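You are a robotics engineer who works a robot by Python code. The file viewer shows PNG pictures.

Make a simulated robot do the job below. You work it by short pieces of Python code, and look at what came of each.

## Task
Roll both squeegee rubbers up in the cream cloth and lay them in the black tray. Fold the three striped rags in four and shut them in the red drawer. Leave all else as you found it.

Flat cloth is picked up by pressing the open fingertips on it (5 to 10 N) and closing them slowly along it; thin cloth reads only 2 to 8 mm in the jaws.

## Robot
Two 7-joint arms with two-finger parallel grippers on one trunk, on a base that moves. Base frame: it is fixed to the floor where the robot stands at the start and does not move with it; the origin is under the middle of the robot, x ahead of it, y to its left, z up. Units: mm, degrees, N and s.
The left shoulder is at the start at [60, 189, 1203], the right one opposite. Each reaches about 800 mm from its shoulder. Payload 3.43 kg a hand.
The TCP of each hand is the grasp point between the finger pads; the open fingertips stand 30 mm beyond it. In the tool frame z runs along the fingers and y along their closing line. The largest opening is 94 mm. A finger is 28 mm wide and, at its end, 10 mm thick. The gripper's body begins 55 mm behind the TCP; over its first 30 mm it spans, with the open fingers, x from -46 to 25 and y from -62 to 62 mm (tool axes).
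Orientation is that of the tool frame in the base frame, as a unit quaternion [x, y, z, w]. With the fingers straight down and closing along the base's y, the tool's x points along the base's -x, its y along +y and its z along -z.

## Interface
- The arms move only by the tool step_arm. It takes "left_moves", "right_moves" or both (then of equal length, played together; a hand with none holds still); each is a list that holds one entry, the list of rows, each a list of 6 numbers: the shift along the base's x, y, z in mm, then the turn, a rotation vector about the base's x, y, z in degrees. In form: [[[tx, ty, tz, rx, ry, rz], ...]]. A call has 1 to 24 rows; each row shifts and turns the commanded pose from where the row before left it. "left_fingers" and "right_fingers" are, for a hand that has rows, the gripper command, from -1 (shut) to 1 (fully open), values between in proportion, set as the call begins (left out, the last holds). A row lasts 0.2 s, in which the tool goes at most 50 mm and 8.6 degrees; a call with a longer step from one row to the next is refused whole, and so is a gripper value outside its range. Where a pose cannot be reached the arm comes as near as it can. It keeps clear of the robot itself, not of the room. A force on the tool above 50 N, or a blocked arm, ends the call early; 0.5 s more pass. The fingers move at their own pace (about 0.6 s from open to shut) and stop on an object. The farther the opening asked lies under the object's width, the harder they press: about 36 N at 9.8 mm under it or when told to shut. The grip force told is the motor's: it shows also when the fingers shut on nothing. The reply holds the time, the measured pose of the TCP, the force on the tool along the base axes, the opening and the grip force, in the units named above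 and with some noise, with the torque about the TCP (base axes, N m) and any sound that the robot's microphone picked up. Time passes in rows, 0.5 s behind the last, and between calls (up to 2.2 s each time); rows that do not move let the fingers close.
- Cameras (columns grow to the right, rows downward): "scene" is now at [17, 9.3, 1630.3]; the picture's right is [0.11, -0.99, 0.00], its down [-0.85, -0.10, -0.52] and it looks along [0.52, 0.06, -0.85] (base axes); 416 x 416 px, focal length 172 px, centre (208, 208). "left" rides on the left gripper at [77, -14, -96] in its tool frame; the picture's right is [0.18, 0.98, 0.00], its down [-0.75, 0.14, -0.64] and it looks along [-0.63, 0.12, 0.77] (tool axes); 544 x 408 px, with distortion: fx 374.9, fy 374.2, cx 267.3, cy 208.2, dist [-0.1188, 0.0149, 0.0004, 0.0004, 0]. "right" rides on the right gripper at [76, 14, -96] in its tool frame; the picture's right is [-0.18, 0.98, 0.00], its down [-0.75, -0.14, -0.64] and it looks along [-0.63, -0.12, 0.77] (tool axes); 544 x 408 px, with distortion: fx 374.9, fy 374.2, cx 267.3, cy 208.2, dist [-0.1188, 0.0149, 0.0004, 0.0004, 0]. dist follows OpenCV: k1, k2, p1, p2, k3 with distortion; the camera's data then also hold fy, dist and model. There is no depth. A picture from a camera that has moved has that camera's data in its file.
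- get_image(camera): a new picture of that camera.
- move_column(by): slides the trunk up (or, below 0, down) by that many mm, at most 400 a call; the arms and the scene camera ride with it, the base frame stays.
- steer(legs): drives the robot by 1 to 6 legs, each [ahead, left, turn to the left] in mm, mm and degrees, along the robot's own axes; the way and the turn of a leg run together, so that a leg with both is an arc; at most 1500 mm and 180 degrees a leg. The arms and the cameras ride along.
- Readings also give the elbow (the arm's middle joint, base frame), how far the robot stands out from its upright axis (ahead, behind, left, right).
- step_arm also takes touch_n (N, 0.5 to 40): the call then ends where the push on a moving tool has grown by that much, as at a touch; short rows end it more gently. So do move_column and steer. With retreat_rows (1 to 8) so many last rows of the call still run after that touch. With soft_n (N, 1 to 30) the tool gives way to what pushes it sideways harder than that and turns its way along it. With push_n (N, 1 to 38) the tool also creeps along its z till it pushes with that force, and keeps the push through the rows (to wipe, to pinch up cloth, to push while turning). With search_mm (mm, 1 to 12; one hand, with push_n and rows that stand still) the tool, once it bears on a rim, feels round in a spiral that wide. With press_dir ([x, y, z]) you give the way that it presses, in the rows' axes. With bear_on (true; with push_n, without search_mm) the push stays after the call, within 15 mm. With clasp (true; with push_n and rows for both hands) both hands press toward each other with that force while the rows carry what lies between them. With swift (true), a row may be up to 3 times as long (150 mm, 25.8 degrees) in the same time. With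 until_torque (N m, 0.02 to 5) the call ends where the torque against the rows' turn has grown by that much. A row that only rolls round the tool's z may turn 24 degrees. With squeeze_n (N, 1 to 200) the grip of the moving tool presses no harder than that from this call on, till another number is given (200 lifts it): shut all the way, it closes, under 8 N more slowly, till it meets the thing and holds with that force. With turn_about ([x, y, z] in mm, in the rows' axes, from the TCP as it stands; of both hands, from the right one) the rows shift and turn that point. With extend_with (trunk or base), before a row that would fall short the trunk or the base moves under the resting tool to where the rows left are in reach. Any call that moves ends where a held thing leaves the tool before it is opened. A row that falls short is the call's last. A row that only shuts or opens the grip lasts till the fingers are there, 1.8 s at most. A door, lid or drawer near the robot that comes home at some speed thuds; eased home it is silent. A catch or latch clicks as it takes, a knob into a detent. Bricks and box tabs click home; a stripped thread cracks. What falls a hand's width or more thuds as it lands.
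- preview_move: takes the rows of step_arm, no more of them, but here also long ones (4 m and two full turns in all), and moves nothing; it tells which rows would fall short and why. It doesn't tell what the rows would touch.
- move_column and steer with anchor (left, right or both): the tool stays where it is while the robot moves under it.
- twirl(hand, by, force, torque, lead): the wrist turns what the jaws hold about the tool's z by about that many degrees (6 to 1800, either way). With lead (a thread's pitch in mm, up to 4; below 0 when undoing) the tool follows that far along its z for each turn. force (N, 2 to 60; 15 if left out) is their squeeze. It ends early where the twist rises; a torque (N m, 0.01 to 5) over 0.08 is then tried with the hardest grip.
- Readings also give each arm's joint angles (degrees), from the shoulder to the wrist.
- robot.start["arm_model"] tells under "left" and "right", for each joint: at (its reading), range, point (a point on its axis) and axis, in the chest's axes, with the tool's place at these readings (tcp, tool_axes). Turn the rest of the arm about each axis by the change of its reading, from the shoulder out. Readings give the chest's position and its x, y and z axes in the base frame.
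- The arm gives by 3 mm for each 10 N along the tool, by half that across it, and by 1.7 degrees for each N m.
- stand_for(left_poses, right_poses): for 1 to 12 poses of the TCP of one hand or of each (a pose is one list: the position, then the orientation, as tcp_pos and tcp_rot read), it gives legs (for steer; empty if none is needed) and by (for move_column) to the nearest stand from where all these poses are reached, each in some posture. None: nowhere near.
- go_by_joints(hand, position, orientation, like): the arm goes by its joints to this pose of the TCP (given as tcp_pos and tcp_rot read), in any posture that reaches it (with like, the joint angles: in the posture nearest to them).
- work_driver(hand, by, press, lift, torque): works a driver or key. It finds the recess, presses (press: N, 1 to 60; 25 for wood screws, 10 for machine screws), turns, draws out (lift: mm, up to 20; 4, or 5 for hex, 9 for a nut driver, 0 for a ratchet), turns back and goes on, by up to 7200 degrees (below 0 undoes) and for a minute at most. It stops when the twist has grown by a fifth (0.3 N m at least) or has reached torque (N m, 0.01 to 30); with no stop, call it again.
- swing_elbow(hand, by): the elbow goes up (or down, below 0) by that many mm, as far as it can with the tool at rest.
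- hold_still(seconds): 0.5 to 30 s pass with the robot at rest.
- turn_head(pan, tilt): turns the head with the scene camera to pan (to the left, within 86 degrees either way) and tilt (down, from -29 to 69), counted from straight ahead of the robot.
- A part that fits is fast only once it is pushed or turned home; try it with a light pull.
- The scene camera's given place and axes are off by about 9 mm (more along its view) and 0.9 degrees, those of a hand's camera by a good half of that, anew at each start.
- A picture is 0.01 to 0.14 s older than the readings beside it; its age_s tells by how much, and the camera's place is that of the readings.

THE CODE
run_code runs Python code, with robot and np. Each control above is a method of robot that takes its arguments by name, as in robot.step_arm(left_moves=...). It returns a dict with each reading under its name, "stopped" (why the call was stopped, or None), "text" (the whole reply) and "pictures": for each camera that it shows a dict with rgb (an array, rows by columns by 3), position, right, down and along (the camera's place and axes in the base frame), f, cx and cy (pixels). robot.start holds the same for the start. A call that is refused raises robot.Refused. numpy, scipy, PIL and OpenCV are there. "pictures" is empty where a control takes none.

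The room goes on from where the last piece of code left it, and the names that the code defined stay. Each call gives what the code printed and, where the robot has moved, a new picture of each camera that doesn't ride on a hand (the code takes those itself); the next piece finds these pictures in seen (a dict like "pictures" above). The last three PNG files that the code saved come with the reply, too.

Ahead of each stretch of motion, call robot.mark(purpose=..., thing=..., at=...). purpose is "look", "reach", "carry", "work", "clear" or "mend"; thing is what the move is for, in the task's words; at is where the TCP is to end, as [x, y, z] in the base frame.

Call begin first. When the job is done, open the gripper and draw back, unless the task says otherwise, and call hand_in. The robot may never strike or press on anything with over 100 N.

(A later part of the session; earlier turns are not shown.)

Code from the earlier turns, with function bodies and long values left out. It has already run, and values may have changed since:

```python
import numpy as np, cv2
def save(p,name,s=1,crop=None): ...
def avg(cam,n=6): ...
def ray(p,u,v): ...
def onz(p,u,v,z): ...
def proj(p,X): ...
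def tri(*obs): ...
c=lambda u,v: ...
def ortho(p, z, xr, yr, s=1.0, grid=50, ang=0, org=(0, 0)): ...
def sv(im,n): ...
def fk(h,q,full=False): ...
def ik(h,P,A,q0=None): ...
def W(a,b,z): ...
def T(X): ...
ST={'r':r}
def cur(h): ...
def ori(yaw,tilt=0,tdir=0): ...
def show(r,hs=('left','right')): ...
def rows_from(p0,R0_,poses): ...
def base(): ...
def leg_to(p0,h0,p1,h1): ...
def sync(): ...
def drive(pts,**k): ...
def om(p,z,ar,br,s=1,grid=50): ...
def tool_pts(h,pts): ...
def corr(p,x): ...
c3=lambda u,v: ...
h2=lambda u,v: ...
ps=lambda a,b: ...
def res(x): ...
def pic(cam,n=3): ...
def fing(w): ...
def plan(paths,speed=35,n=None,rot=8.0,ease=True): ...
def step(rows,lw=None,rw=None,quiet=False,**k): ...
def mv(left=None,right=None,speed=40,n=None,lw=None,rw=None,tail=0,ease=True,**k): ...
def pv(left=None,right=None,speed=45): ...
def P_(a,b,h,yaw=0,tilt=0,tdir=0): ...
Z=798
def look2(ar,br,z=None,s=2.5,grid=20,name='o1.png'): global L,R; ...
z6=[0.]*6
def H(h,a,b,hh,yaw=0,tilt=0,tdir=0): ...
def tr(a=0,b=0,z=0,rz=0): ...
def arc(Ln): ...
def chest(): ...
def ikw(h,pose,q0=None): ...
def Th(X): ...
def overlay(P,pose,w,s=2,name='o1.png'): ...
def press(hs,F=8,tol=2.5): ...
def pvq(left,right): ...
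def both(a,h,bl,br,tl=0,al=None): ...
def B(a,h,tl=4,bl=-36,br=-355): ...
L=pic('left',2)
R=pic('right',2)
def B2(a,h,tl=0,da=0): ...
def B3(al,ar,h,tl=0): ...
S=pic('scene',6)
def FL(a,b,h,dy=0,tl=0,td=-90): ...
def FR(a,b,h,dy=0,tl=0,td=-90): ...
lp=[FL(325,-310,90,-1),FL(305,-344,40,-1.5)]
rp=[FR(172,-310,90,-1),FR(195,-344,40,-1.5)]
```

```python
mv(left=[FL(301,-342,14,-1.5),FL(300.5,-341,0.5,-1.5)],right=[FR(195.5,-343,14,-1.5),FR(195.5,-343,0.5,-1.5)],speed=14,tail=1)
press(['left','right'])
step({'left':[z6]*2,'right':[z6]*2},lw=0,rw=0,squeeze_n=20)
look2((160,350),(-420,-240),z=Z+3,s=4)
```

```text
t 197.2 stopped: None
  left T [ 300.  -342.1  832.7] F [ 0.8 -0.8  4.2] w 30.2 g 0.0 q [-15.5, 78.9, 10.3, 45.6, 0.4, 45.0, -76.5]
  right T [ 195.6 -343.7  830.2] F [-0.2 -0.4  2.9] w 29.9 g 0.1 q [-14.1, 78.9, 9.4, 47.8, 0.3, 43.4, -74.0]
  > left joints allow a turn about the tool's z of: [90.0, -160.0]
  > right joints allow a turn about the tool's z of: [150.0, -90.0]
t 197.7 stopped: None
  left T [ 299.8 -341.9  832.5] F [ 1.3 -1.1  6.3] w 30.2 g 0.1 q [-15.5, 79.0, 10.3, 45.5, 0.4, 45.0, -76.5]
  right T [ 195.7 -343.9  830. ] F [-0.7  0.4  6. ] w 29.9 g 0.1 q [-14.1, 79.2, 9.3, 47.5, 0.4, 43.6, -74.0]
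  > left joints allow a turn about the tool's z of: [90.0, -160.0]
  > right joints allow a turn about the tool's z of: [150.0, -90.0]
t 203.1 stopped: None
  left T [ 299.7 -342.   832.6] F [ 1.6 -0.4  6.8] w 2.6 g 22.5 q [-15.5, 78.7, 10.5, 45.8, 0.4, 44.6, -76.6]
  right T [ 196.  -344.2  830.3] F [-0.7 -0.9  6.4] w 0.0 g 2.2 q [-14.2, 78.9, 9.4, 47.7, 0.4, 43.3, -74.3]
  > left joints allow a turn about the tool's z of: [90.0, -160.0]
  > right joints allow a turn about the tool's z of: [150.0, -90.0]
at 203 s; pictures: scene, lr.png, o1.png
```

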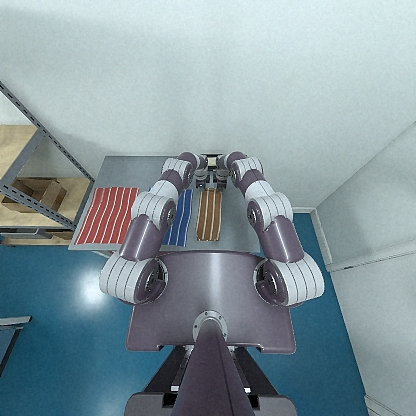

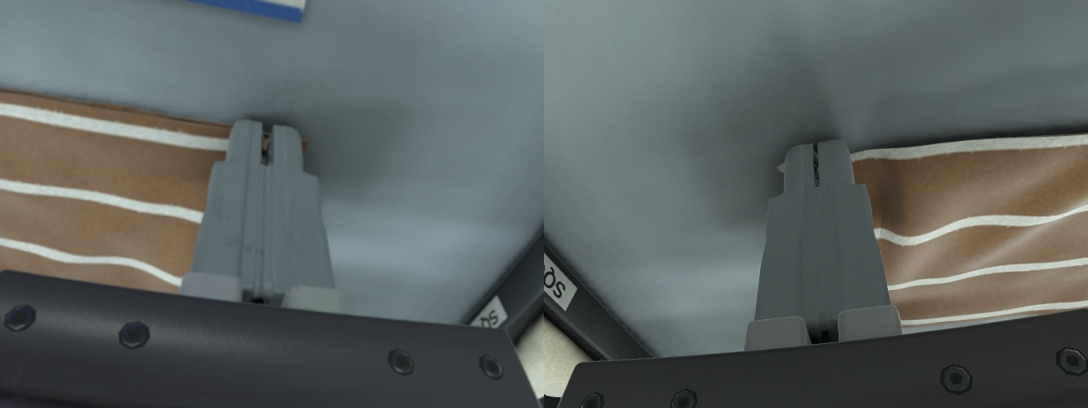

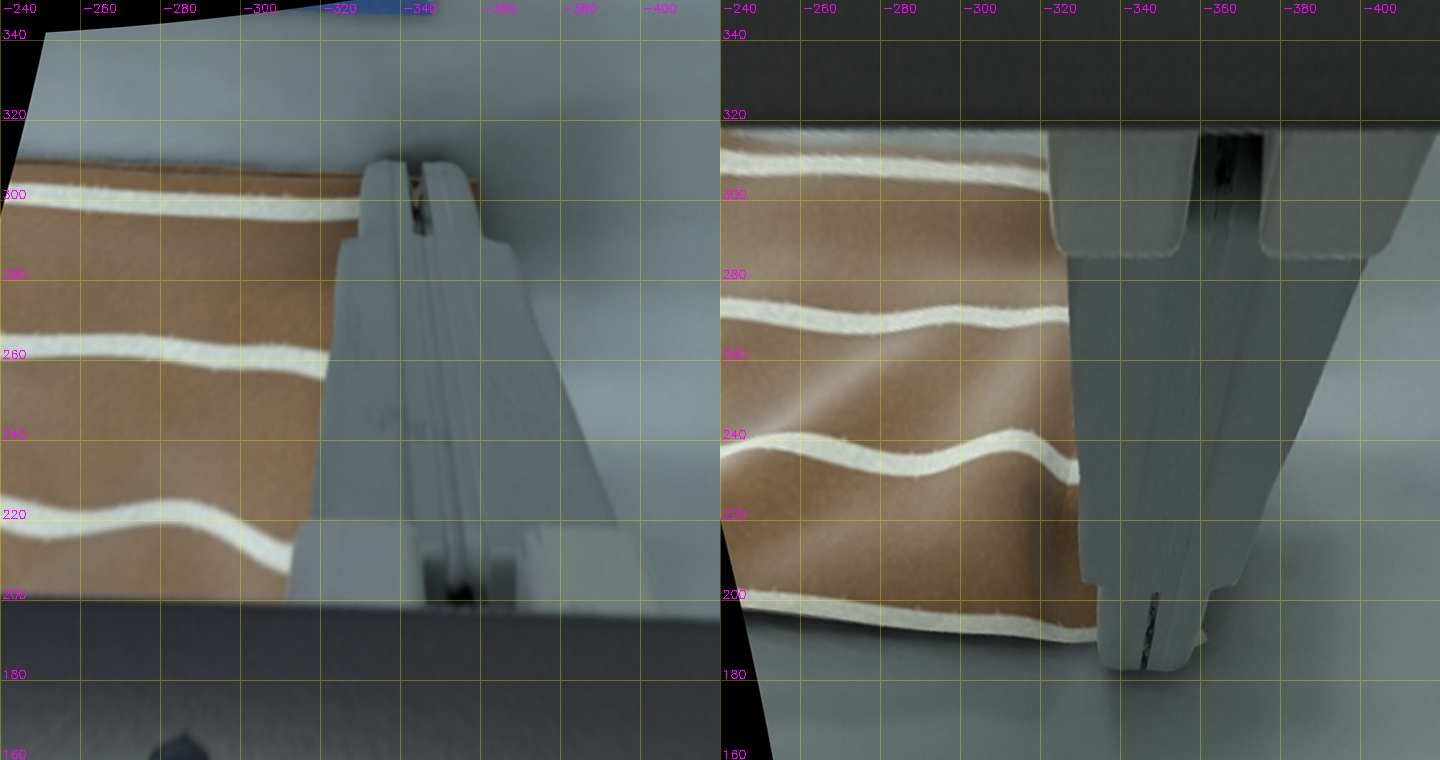

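```python
robot.mark(purpose='mend',thing='brown striped rag, both layers of the far end',at=W(197,-346,Z+32).tolist())
step({'left':[tr(0,0,5),tr(0,-2,3)],'right':[tr(0,0,5),tr(0,-2,3)]},lw=42,rw=42)
look2((160,350),(-420,-240),z=Z+3,s=4)
```

```text
t 204.1 stopped: None
  left T [ 300.3 -343.1  837.7] F [ 0.4 -0.2  0.5] w 42.6 g 0.0 q [-15.4, 77.5, 10.7, 46.6, 0.4, 44.7, -76.7]
  right T [ 195.2 -345.9  834.7] F [-0.2 -0.4 -0.3] w 41.9 g 0.2 q [-14.1, 78.5, 9.1, 47.7, 0.1, 44.3, -74.1]
  > left joints allow a turn about the tool's z of: [90.0, -160.0]
  > right joints allow a turn about the tool's z of: [150.0, -90.0]
at 204 s; pictures: scene, lr.png, o1.png
```

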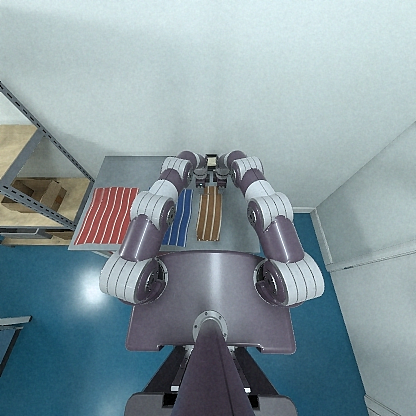

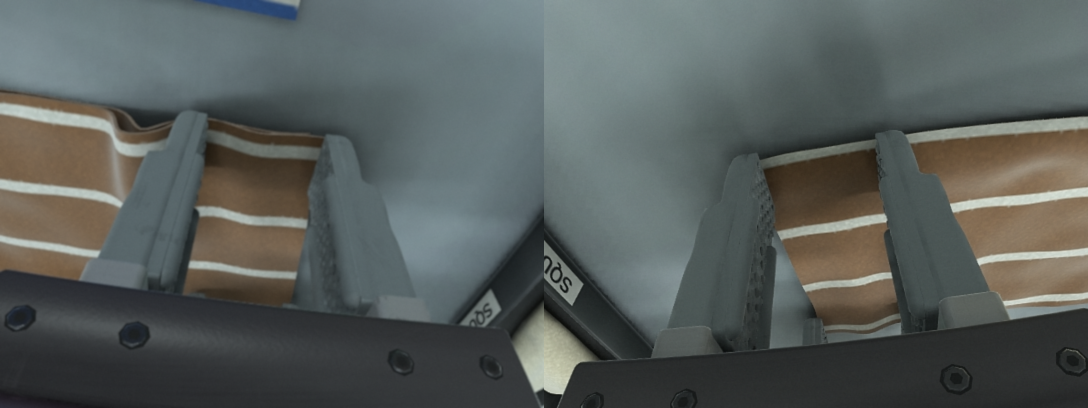

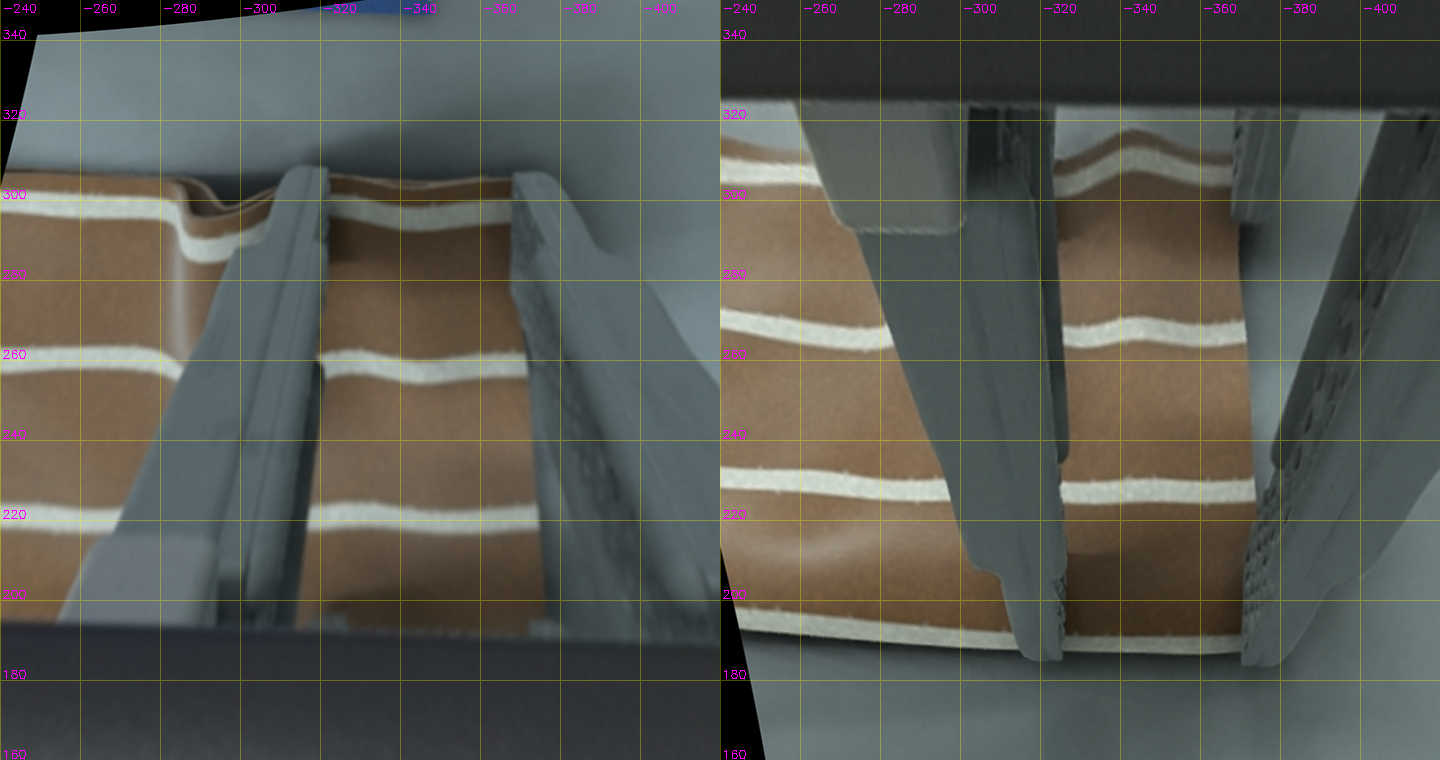

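```python
mv(left=[FL(299,-347,15,-1.5,1.5,90),FL(298,-353,12,-1.5,3,90),FL(298,-353,-0.8,-1.5,3,90)],right=[FR(194,-351,15,-1.5,1.5,90),FR(193.5,-358.5,12,-1.5,3,90),FR(193.5,-358.5,-0.8,-1.5,3,90)],speed=10,tail=1)
press(['left','right'])
look2((160,350),(-420,-240),z=Z+3,s=4,name='o2.png')
step({'left':[z6]*3,'right':[z6]*3},lw=0,rw=0,squeeze_n=7)
look2((160,350),(-420,-240),z=Z+3,s=4)
```

```text
t 205.5 stopped: None
  left T [ 297.9 -354.1  831.6] F [-0.4  0.7  3.9] w 42.2 g 0.0 q [-15.2, 90.4, -1.9, 39.1, 0.9, 55.2, -77.2]
  right T [ 194.1 -359.1  829. ] F [ 0.4 -0.8  1.8] w 41.9 g 0.6 q [-13.4, 89.3, 1.9, 35.9, 0.9, 55.4, -75.2]
  > left joints allow a turn about the tool's z of: [0.0, 0.0]
  > right joints allow a turn about the tool's z of: [150.0, -90.0]
t 205.9 stopped: None
  left T [ 298.  -354.   831.5] F [-0.5  0.3  6.5] w 42.2 g 0.1 q [-15.2, 90.5, -2.1, 39.1, 0.8, 55.1, -77.2]
  right T [ 194.1 -359.3  829. ] F [-0.   1.1  5.4] w 41.8 g 0.0 q [-13.4, 89.7, 1.6, 35.4, 0.8, 55.7, -75.1]
  > left joints allow a turn about the tool's z of: [0.0, 0.0]
  > right joints allow a turn about the tool's z of: [150.0, -90.0]
t 206.4 stopped: None
  left T [ 298.  -353.9  831.5] F [-0.5  0.1  6.5] w 42.2 g 0.0 q [-15.2, 90.7, -2.1, 39.0, 0.8, 55.1, -77.2]
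  right T [ 194.1 -359.3  828.9] F [-0.4  2.6  7.8] w 41.6 g 0.1 q [-13.5, 90.1, 1.0, 35.6, 0.7, 55.7, -75.0]
  > left joints allow a turn about the tool's z of: [0.0, 0.0]
  > right joints allow a turn about the tool's z of: [150.0, -90.0]
t 209.8 stopped: None
  left T [ 297.5 -354.7  832.5] F [-0.7  0.6  8.1] w 3.5 g 9.1 q [-15.2, 93.0, -6.9, 41.4, 1.0, 55.4, -77.1]
  right T [ 195.  -359.9  829.5] F [1.  0.1 8. ] w 5.9 g 7.3 q [-13.4, 90.9, -0.7, 36.4, 1.0, 55.8, -75.4]
  > left joints allow a turn about the tool's z of: [0.0, 0.0]
  > right joints allow a turn about the tool's z of: [150.0, -90.0]
at 210 s; pictures: scene, o2.png, lr.png, o1.png
```

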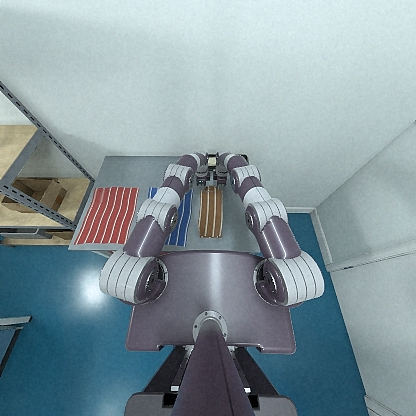

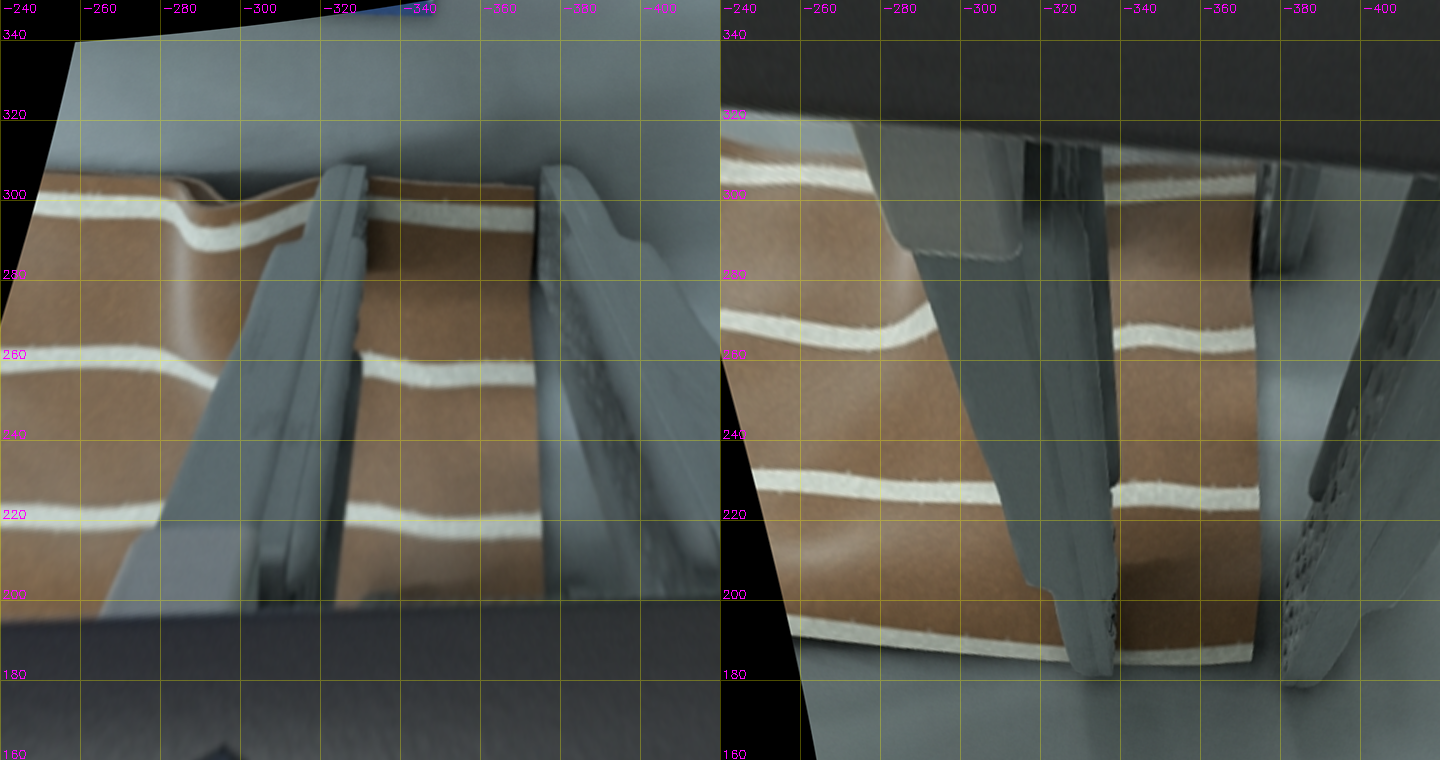

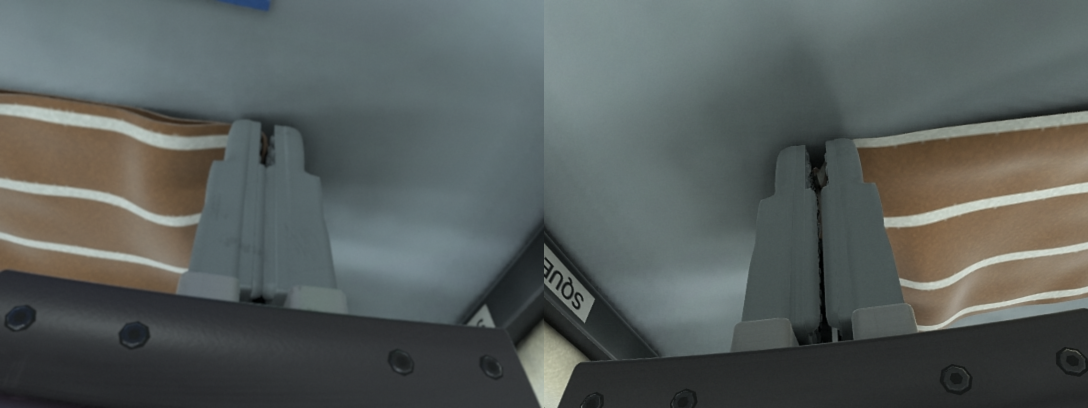

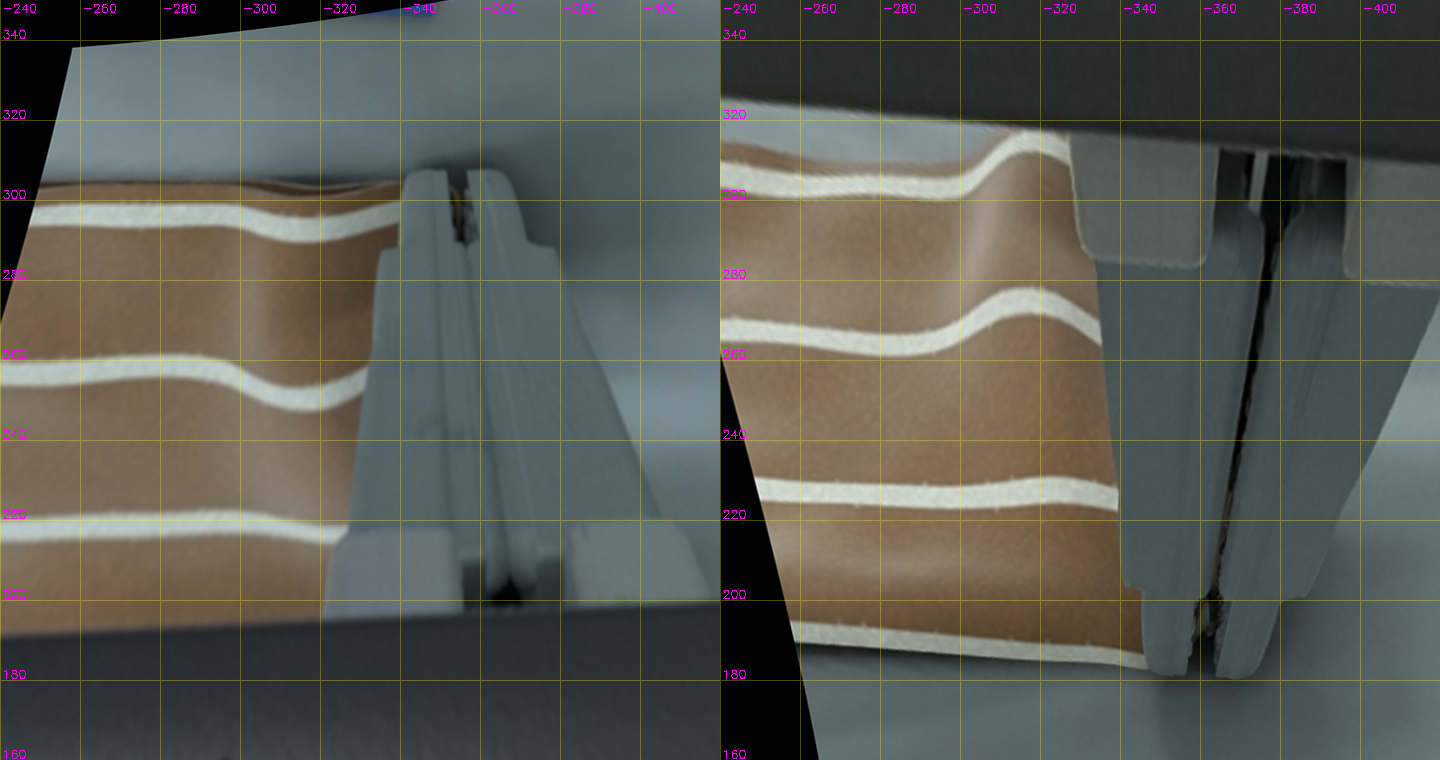

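```python
robot.mark(purpose='work',thing='brown striped rag, second fold',at=W(215,-85,Z+40).tolist())
mv(left=[FL(299,-345,40,-1.5,1,90),FL(301,-305,98,-2),FL(305,-225,128,-2.5)],right=[FR(195,-350,40,-1.5,1,90),FR(197,-308,102,-2),FR(201,-225,132,-2.5)],speed=28,lw=0,rw=0,squeeze_n=15)
look2((160,360),(-260,20),z=Z+3,s=3)
S=pic('scene',4); sv(om(S,Z+4,(140,380),(-420,20),2.5,20),'o2.png')
```

```text
t 212.1 stopped: None
  left T [ 305.3 -225.1  954.4] F [ 0.1 -0.7  0.2] w 3.0 g 15.3 q [-19.1, 45.0, 10.6, 96.7, -0.1, 28.1, -73.4]
  right T [ 200.  -224.3  956.9] F [ 0.   0.  -0.4] w 3.4 g 15.2 q [-18.9, 40.7, 17.7, 93.2, 0.1, 28.3, -68.6]
  > left joints allow a turn about the tool's z of: [100.0, -240.0]
  > right joints allow a turn about the tool's z of: [150.0, -100.0]
at 212 s; pictures: scene, lr.png, o1.png, o2.png
```

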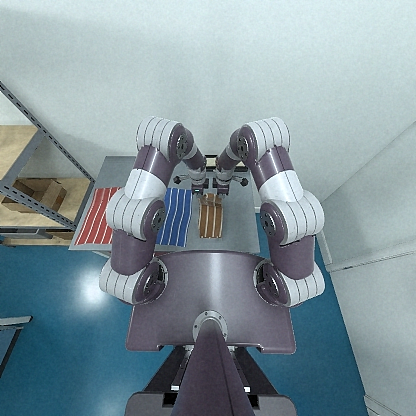

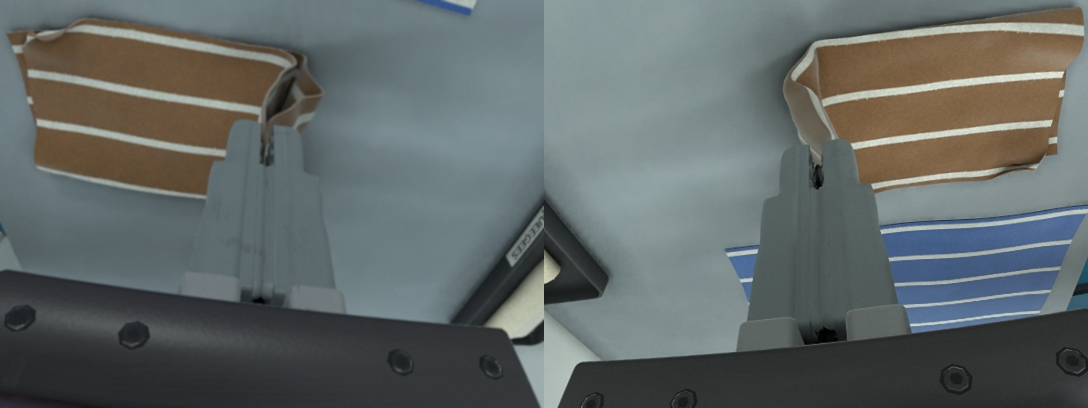

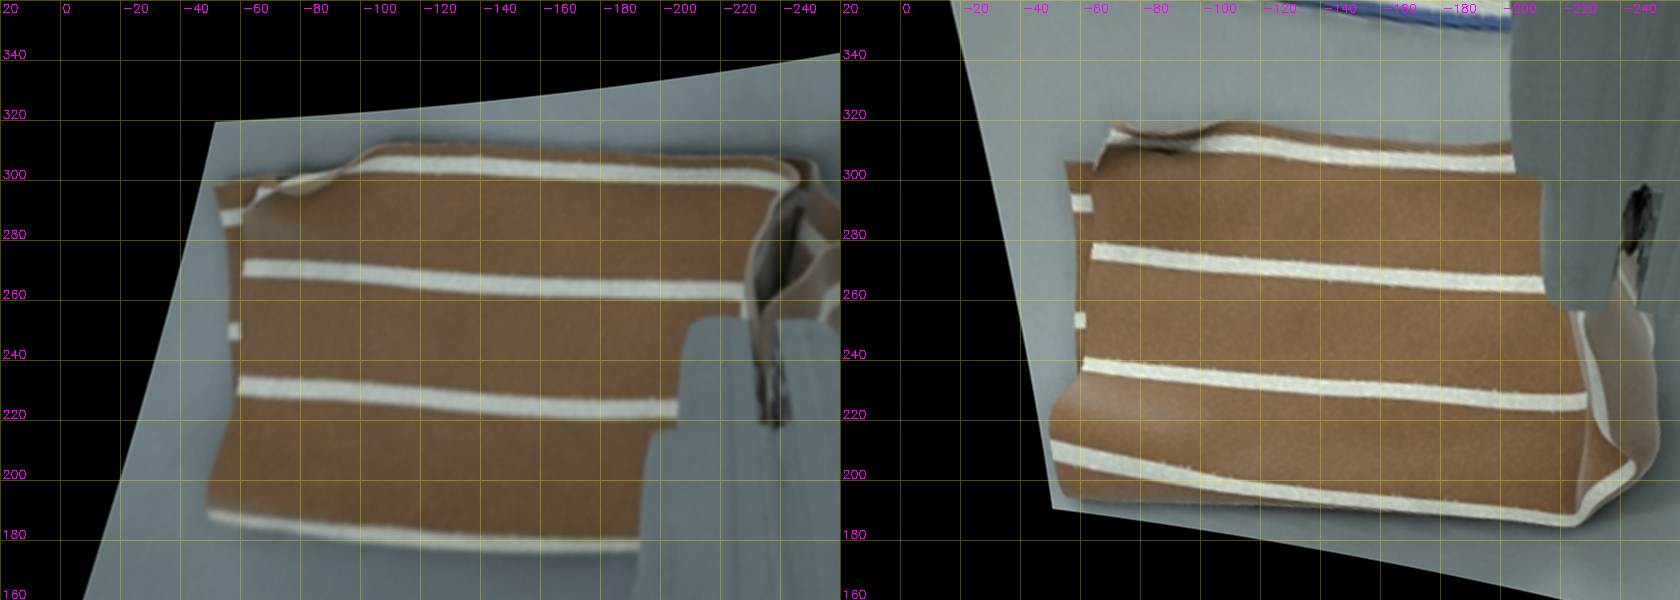

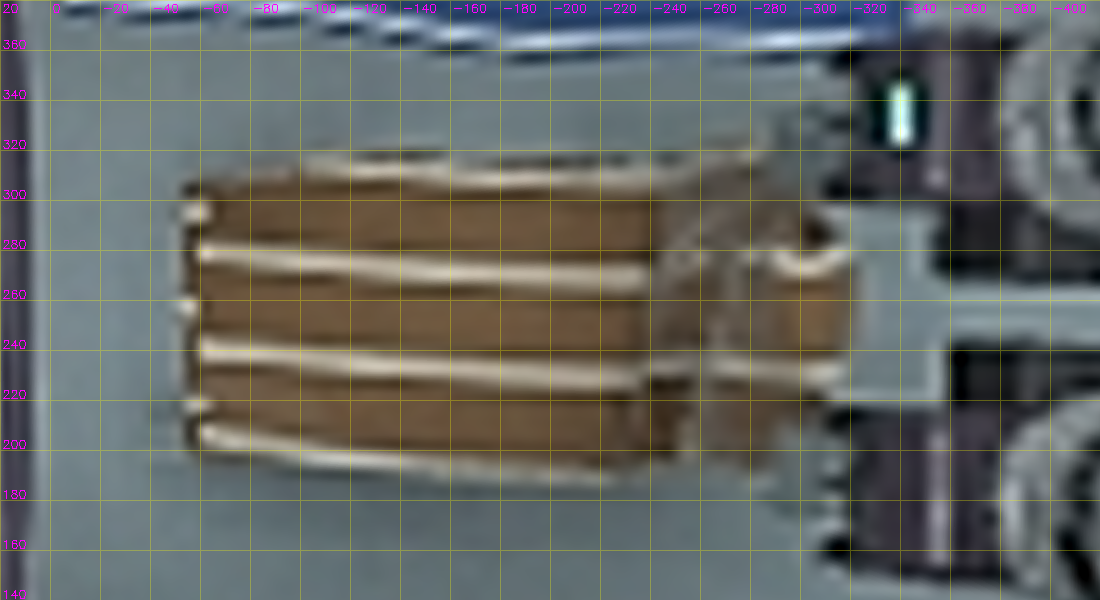

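```python
show(ST['r'])
lp=[FL(305,-160,108,-2.5,4),FL(304.5,-114,60,-2.5,8),FL(304,-96,14,-2.5,10)]; rp=[FR(201,-157,112,-2.5,4),FR(200.5,-109,62,-2.5,8),FR(200,-91,14,-2.5,10)]
pv(left=lp,right=rp)
robot.mark(purpose='work',thing='brown striped rag, second fold',at=rp[-1][0].tolist())
mv(left=lp,right=rp,speed=24)
step({'left':[tr(0,0,1),z6],'right':[tr(0,0,1),z6]},lw=30,rw=30)
look2((160,360),(-260,20),z=Z+6,s=3)
```

```text
t 212.1 stopped: None
  left T [ 305.3 -225.1  954.4] F [ 0.1 -0.7  0.2] w 3.0 g 15.3 q [-19.1, 45.0, 10.6, 96.7, -0.1, 28.1, -73.4]
  right T [ 200.  -224.3  956.9] F [ 0.   0.  -0.4] w 3.4 g 15.2 q [-18.9, 40.7, 17.7, 93.2, 0.1, 28.3, -68.6]
  > left joints allow a turn about the tool's z of: [100.0, -240.0]
  > right joints allow a turn about the tool's z of: [150.0, -100.0]
6 every row is in reach
t 214.9 stopped: None
  left T [304.6 -90.4 845.1] F [ 0.  -0.2  1.5] w 3.0 g 15.6 q [-31.5, 8.0, 92.6, 66.8, -52.8, 6.8, -9.4]
  right T [200.4 -86.4 841.4] F [-0.3  0.3  0.7] w 3.4 g 14.3 q [-31.5, 6.9, 95.4, 64.9, -49.1, 6.7, -7.0]
  > left joints allow a turn about the tool's z of: [170.0, -150.0]
  > right joints allow a turn about the tool's z of: [150.0, -170.0]
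t 215.5 stopped: None
  left T [304.6 -90.2 845.2] F [ 0.3 -0.   0.2] w 30.1 g 0.1 q [-31.7, 6.9, 94.3, 65.8, -53.3, 7.1, -8.8]
  right T [200.5 -86.1 841.9] F [-0.4  0.3 -0.1] w 30.2 g 0.1 q [-31.8, 6.7, 95.4, 65.1, -51.3, 7.0, -4.6]
  > left joints allow a turn about the tool's z of: [170.0, -150.0]
  > right joints allow a turn about the tool's z of: [150.0, -170.0]
at 215 s; pictures: scene, lr.png, o1.png
```

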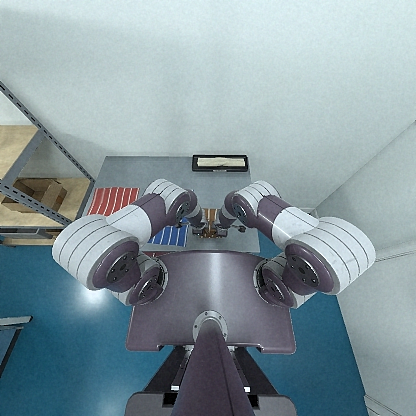

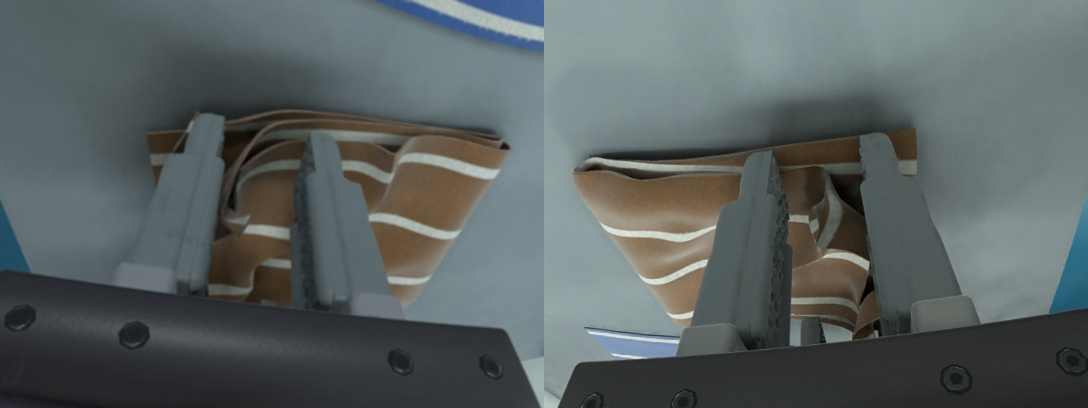

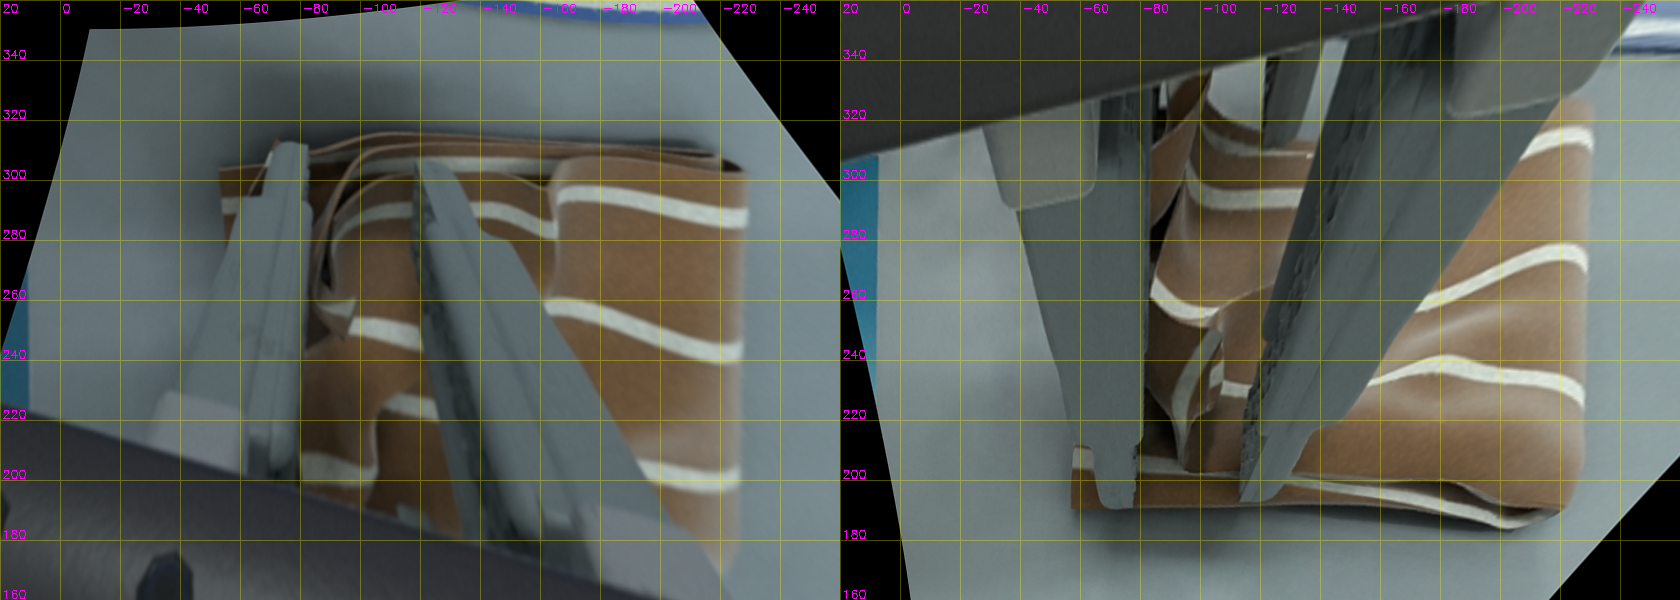

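```python
lp=[FL(304,-76,15,-2.5,4),FL(304,-55,13,-2.5,0),FL(304,-42,12,-2.5,0)]; rp=[FR(200,-72,16,-2.5,4),FR(200,-53,15,-2.5,0),FR(200,-42,14,-2.5,0)]
pv(left=lp,right=rp)
robot.mark(purpose='work',thing='brown striped rag, smooth the hem',at=rp[-1][0].tolist())
mv(left=lp,right=rp,speed=14)
robot.mark(purpose='clear',thing='brown striped rag',at=W(140,-150,Z+130).tolist())
mv(left=[FL(308,-45,45,-2),FL(368,-150,100,0)],right=[FR(196,-45,45,-2),FR(140,-150,100,0)],speed=35)
look2((160,360),(-260,20),z=Z+8,s=3)
S=pic('scene',4); sv(om(S,Z+8,(140,380),(-300,20),3,20),'o2.png')
```

```text
2 every row is in reach
t 217.0 stopped: None
  left T [303.8 -43.1 842.5] F [ 0.4 -0.2  0.5] w 30.1 g 0.0 q [-32.9, 22.7, 68.4, 88.7, -44.6, 0.2, -15.0]
  right T [199.7 -41.9 841.8] F [-0.1 -0.2  0. ] w 30.2 g 0.1 q [-32.6, 21.9, 69.7, 88.3, -43.6, 0.1, -10.9]
  > left joints allow a turn about the tool's z of: [170.0, -150.0]
  > right joints allow a turn about the tool's z of: [150.0, -170.0]
t 222.3 stopped: None
  left T [ 367.3 -150.5  929.9] F [ 0.5 -0.1  0.5] w 30.1 g 0.1 q [-12.8, 45.6, 4.8, 121.5, 3.2, 8.2, -80.7]
  right T [ 140.5 -150.3  928.4] F [-0.4 -0.1 -0.2] w 30.2 g 0.1 q [-13.4, 15.3, 58.6, 86.3, -0.1, 19.5, -76.0]
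  > left joints allow a turn about the tool's z of: [90.0, -250.0]
  > right joints allow a turn about the tool's z of: [240.0, -90.0]
at 222 s; pictures: scene, lr.png, o1.png, o2.png
```

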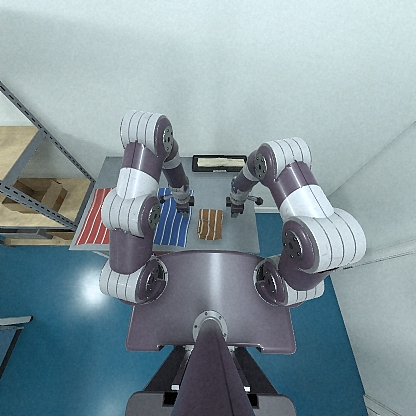

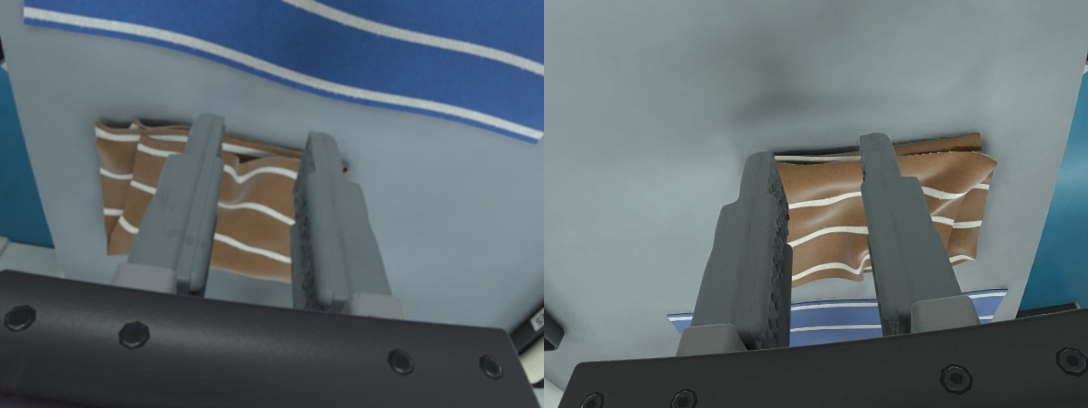

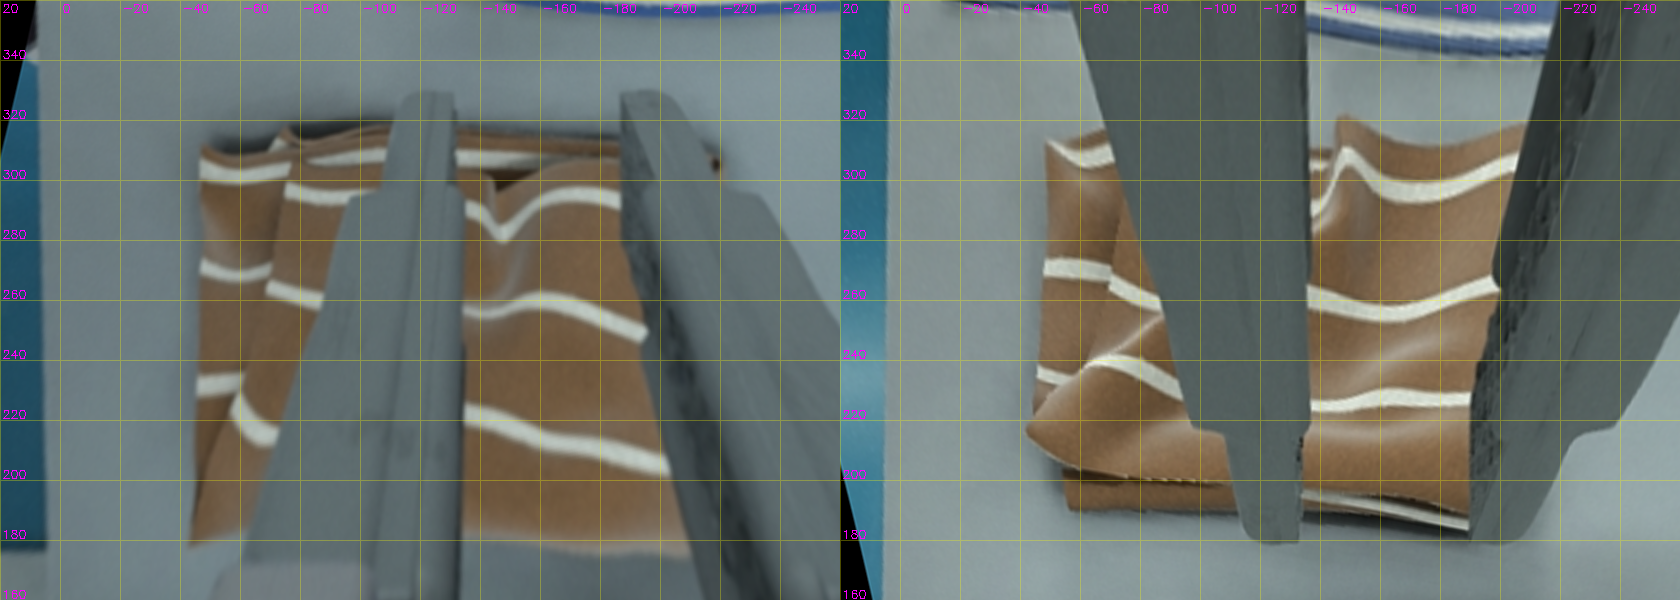

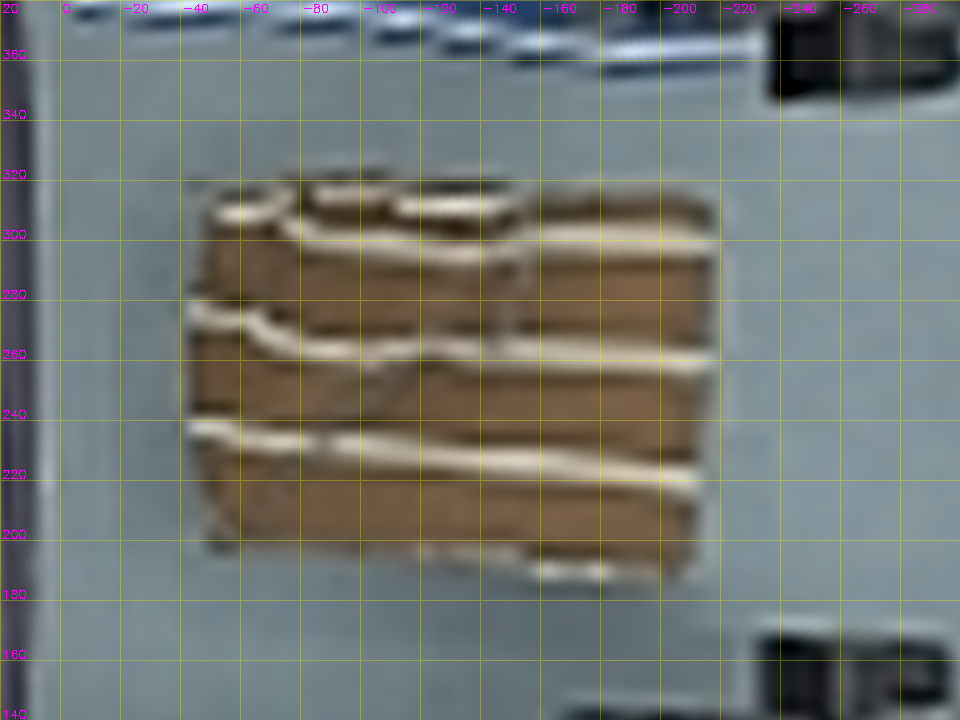

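```python
robot.mark(purpose='reach',thing='far corners of the blue striped rag',at=W(370,-338,Z+32).tolist())
drive([(488,240,-90)])
S=pic('scene',6); sv(om(S,Z+2,(320,960),(-420,40),1.6,20),'o2.png')
lp=[FL(596,-260,85,-1),FL(592,-343,40,-2)]; rp=[FR(374,-260,85,-1),FR(371,-335,40,-2)]
pv(left=lp+[FL(592,-347,0,-2,2,90)],right=rp+[FR(371,-338,0,-2,2,90)])
mv(left=lp,right=rp,speed=40,lw=34,rw=34)
def look3(ca,cb,z,half=70,s=5,name='o1.png'):
    global L,R
    R=pic('right',2); L=pic('left',2); sv(np.hstack([L['rgb'],R['rgb']]),'lr.png')
    sv(np.hstack([om(P,z,(c[0]-half,c[0]+half),(c[1]-half,c[1]+half),s,20) for P,c in ((L,ca),(R,cb))]),name)
look3((580,-340),(390,-340),Z+2)
```

```text
t 224.5 stopped: None
  left T [ 598.5 -144.8  930. ] F [ 0.5 -0.1  0.1] w 30.1 g 0.0 q [-12.7, 45.6, 4.8, 121.6, 3.3, 8.2, -80.9]
  right T [ 371.3 -141.7  928. ] F [-0.3 -0.2  0.1] w 30.2 g 0.1 q [-13.4, 15.4, 58.7, 86.2, -0.1, 19.4, -75.9]
base [483.3 236.9   0. ] -90.19999999999999
7 every row is in reach
t 226.4 stopped: None
  left T [ 591.3 -342.6  870.8] F [ 0.4 -0.2  0.2] w 33.9 g 0.1 q [-8.7, 78.7, -7.6, 66.9, -0.1, 41.9, -82.7]
  right T [ 370.  -334.7  868. ] F [-0.2 -0.1 -0.3] w 34.2 g 0.1 q [-8.6, 62.7, 29.7, 41.4, -0.2, 46.0, -79.9]
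  > left joints allow a turn about the tool's z of: [90.0, -250.0]
  > right joints allow a turn about the tool's z of: [250.0, -90.0]
at 226 s; pictures: scene, o2.png, lr.png, o1.png
```

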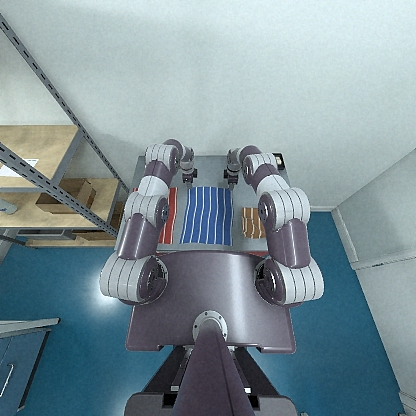

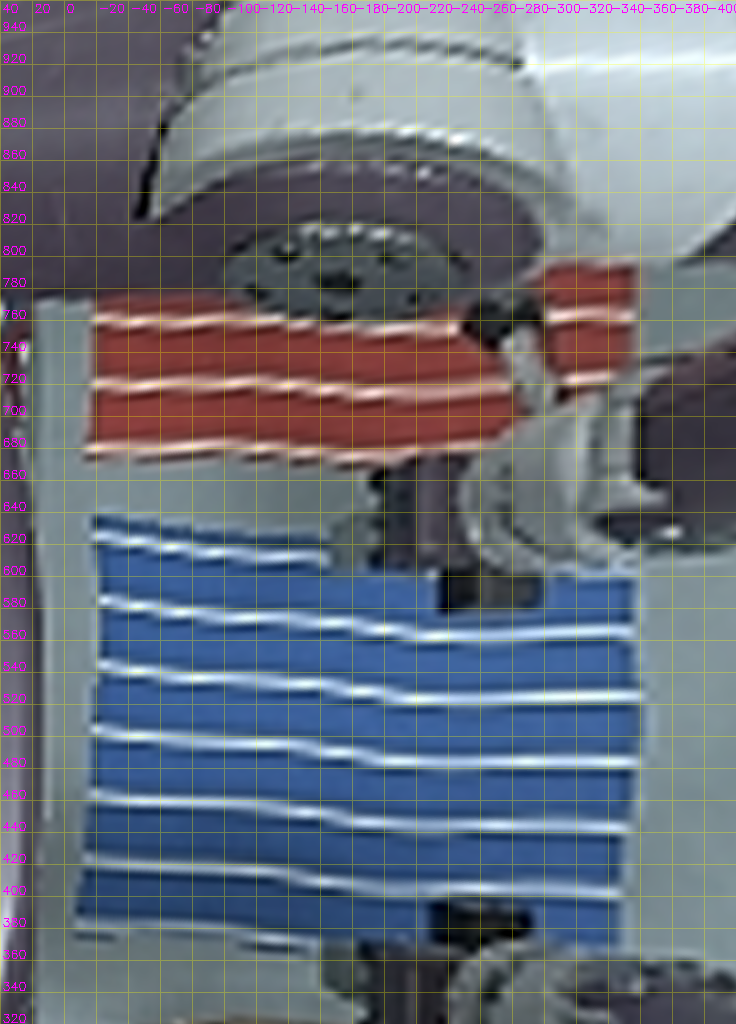

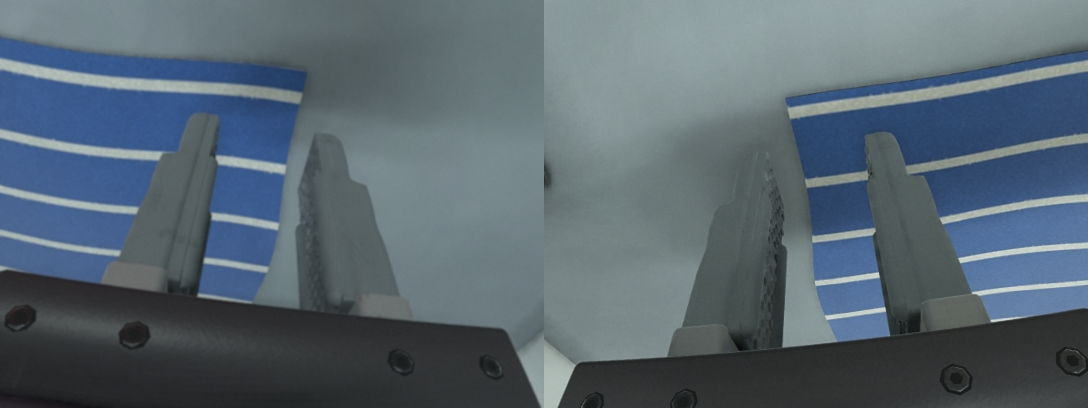

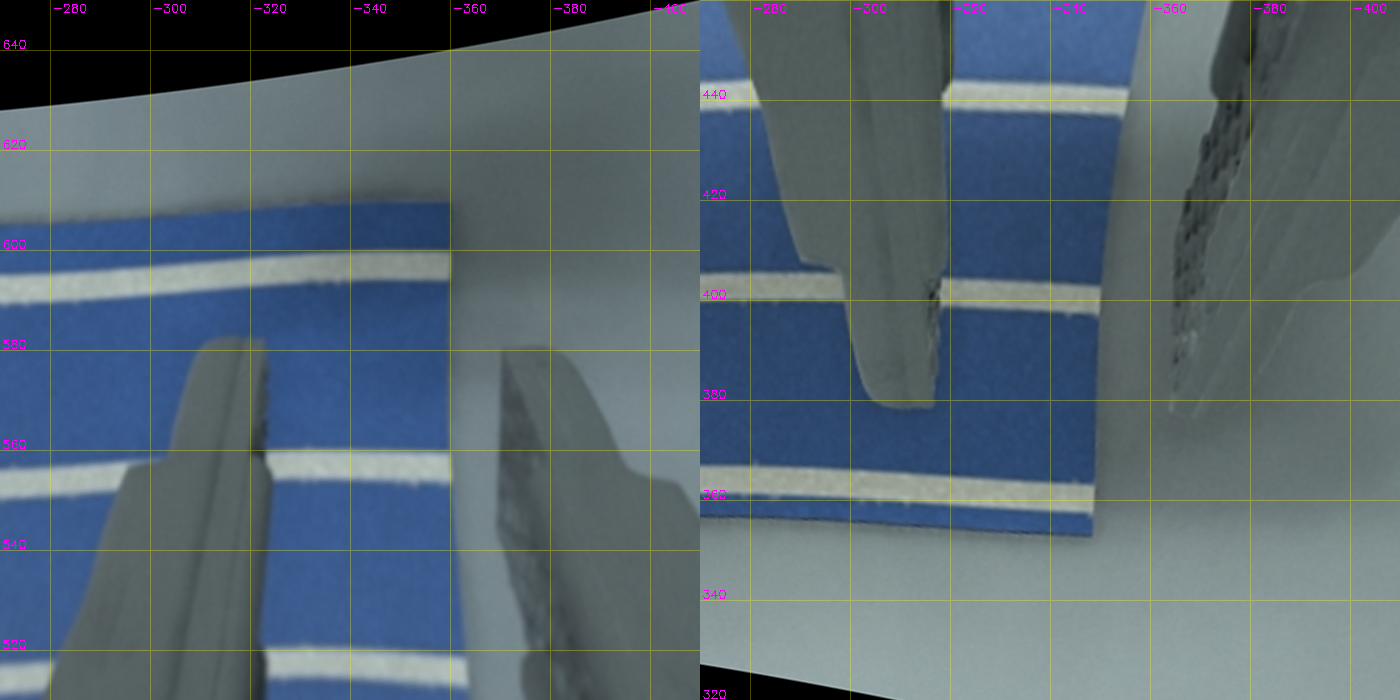

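```python
mv(left=[FL(591,-346,14,0,2,90),FL(591,-346,-1.8,0,2,90)],right=[FR(371,-335,14,-1.5,2,90),FR(371,-335,-1.8,-1.5,2,90)],speed=14,tail=1)
press(['left','right'])
step({'left':[z6]*2,'right':[z6]*2},lw=0,rw=0,squeeze_n=7)
look3((580,-340),(390,-340),Z+2)
```

```text
t 227.7 stopped: None
  left T [ 591.1 -347.3  831. ] F [0.9 0.5 5.3] w 33.9 g 0.0 q [-8.5, 90.1, -12.7, 57.5, 0.3, 47.0, -81.4]
  right T [ 371.5 -336.5  828.9] F [-0.5 -1.6  5.6] w 34.2 g 0.0 q [-8.5, 74.3, 21.4, 37.8, 0.6, 48.1, -80.5]
  > left joints allow a turn about the tool's z of: [90.0, -250.0]
  > right joints allow a turn about the tool's z of: [250.0, -90.0]
t 228.3 stopped: None
  left T [ 591.  -347.3  830.9] F [0.8 2.  7.7] w 33.8 g 0.1 q [-8.5, 90.1, -12.6, 57.6, 0.3, 46.7, -81.4]
  right T [ 371.5 -336.9  828.8] F [-0.5  0.2  7.8] w 34.4 g 0.2 q [-8.5, 74.9, 20.9, 37.4, 0.6, 48.7, -80.5]
  > left joints allow a turn about the tool's z of: [90.0, -250.0]
  > right joints allow a turn about the tool's z of: [250.0, -90.0]
t 231.1 stopped: None
  left T [ 590.8 -347.6  831.3] F [0.8 1.7 9.5] w 2.7 g 17.8 q [-8.6, 90.3, -12.7, 57.1, 0.2, 47.3, -81.0]
  right T [ 371.4 -337.   829.3] F [-0.1 -0.2  7.7] w 2.9 g 8.9 q [-8.6, 74.6, 21.1, 37.6, 0.3, 48.4, -80.4]
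  > left joints allow a turn about the tool's z of: [90.0, -250.0]
  > right joints allow a turn about the tool's z of: [250.0, -90.0]
at 231 s; pictures: scene, lr.png, o1.png
```

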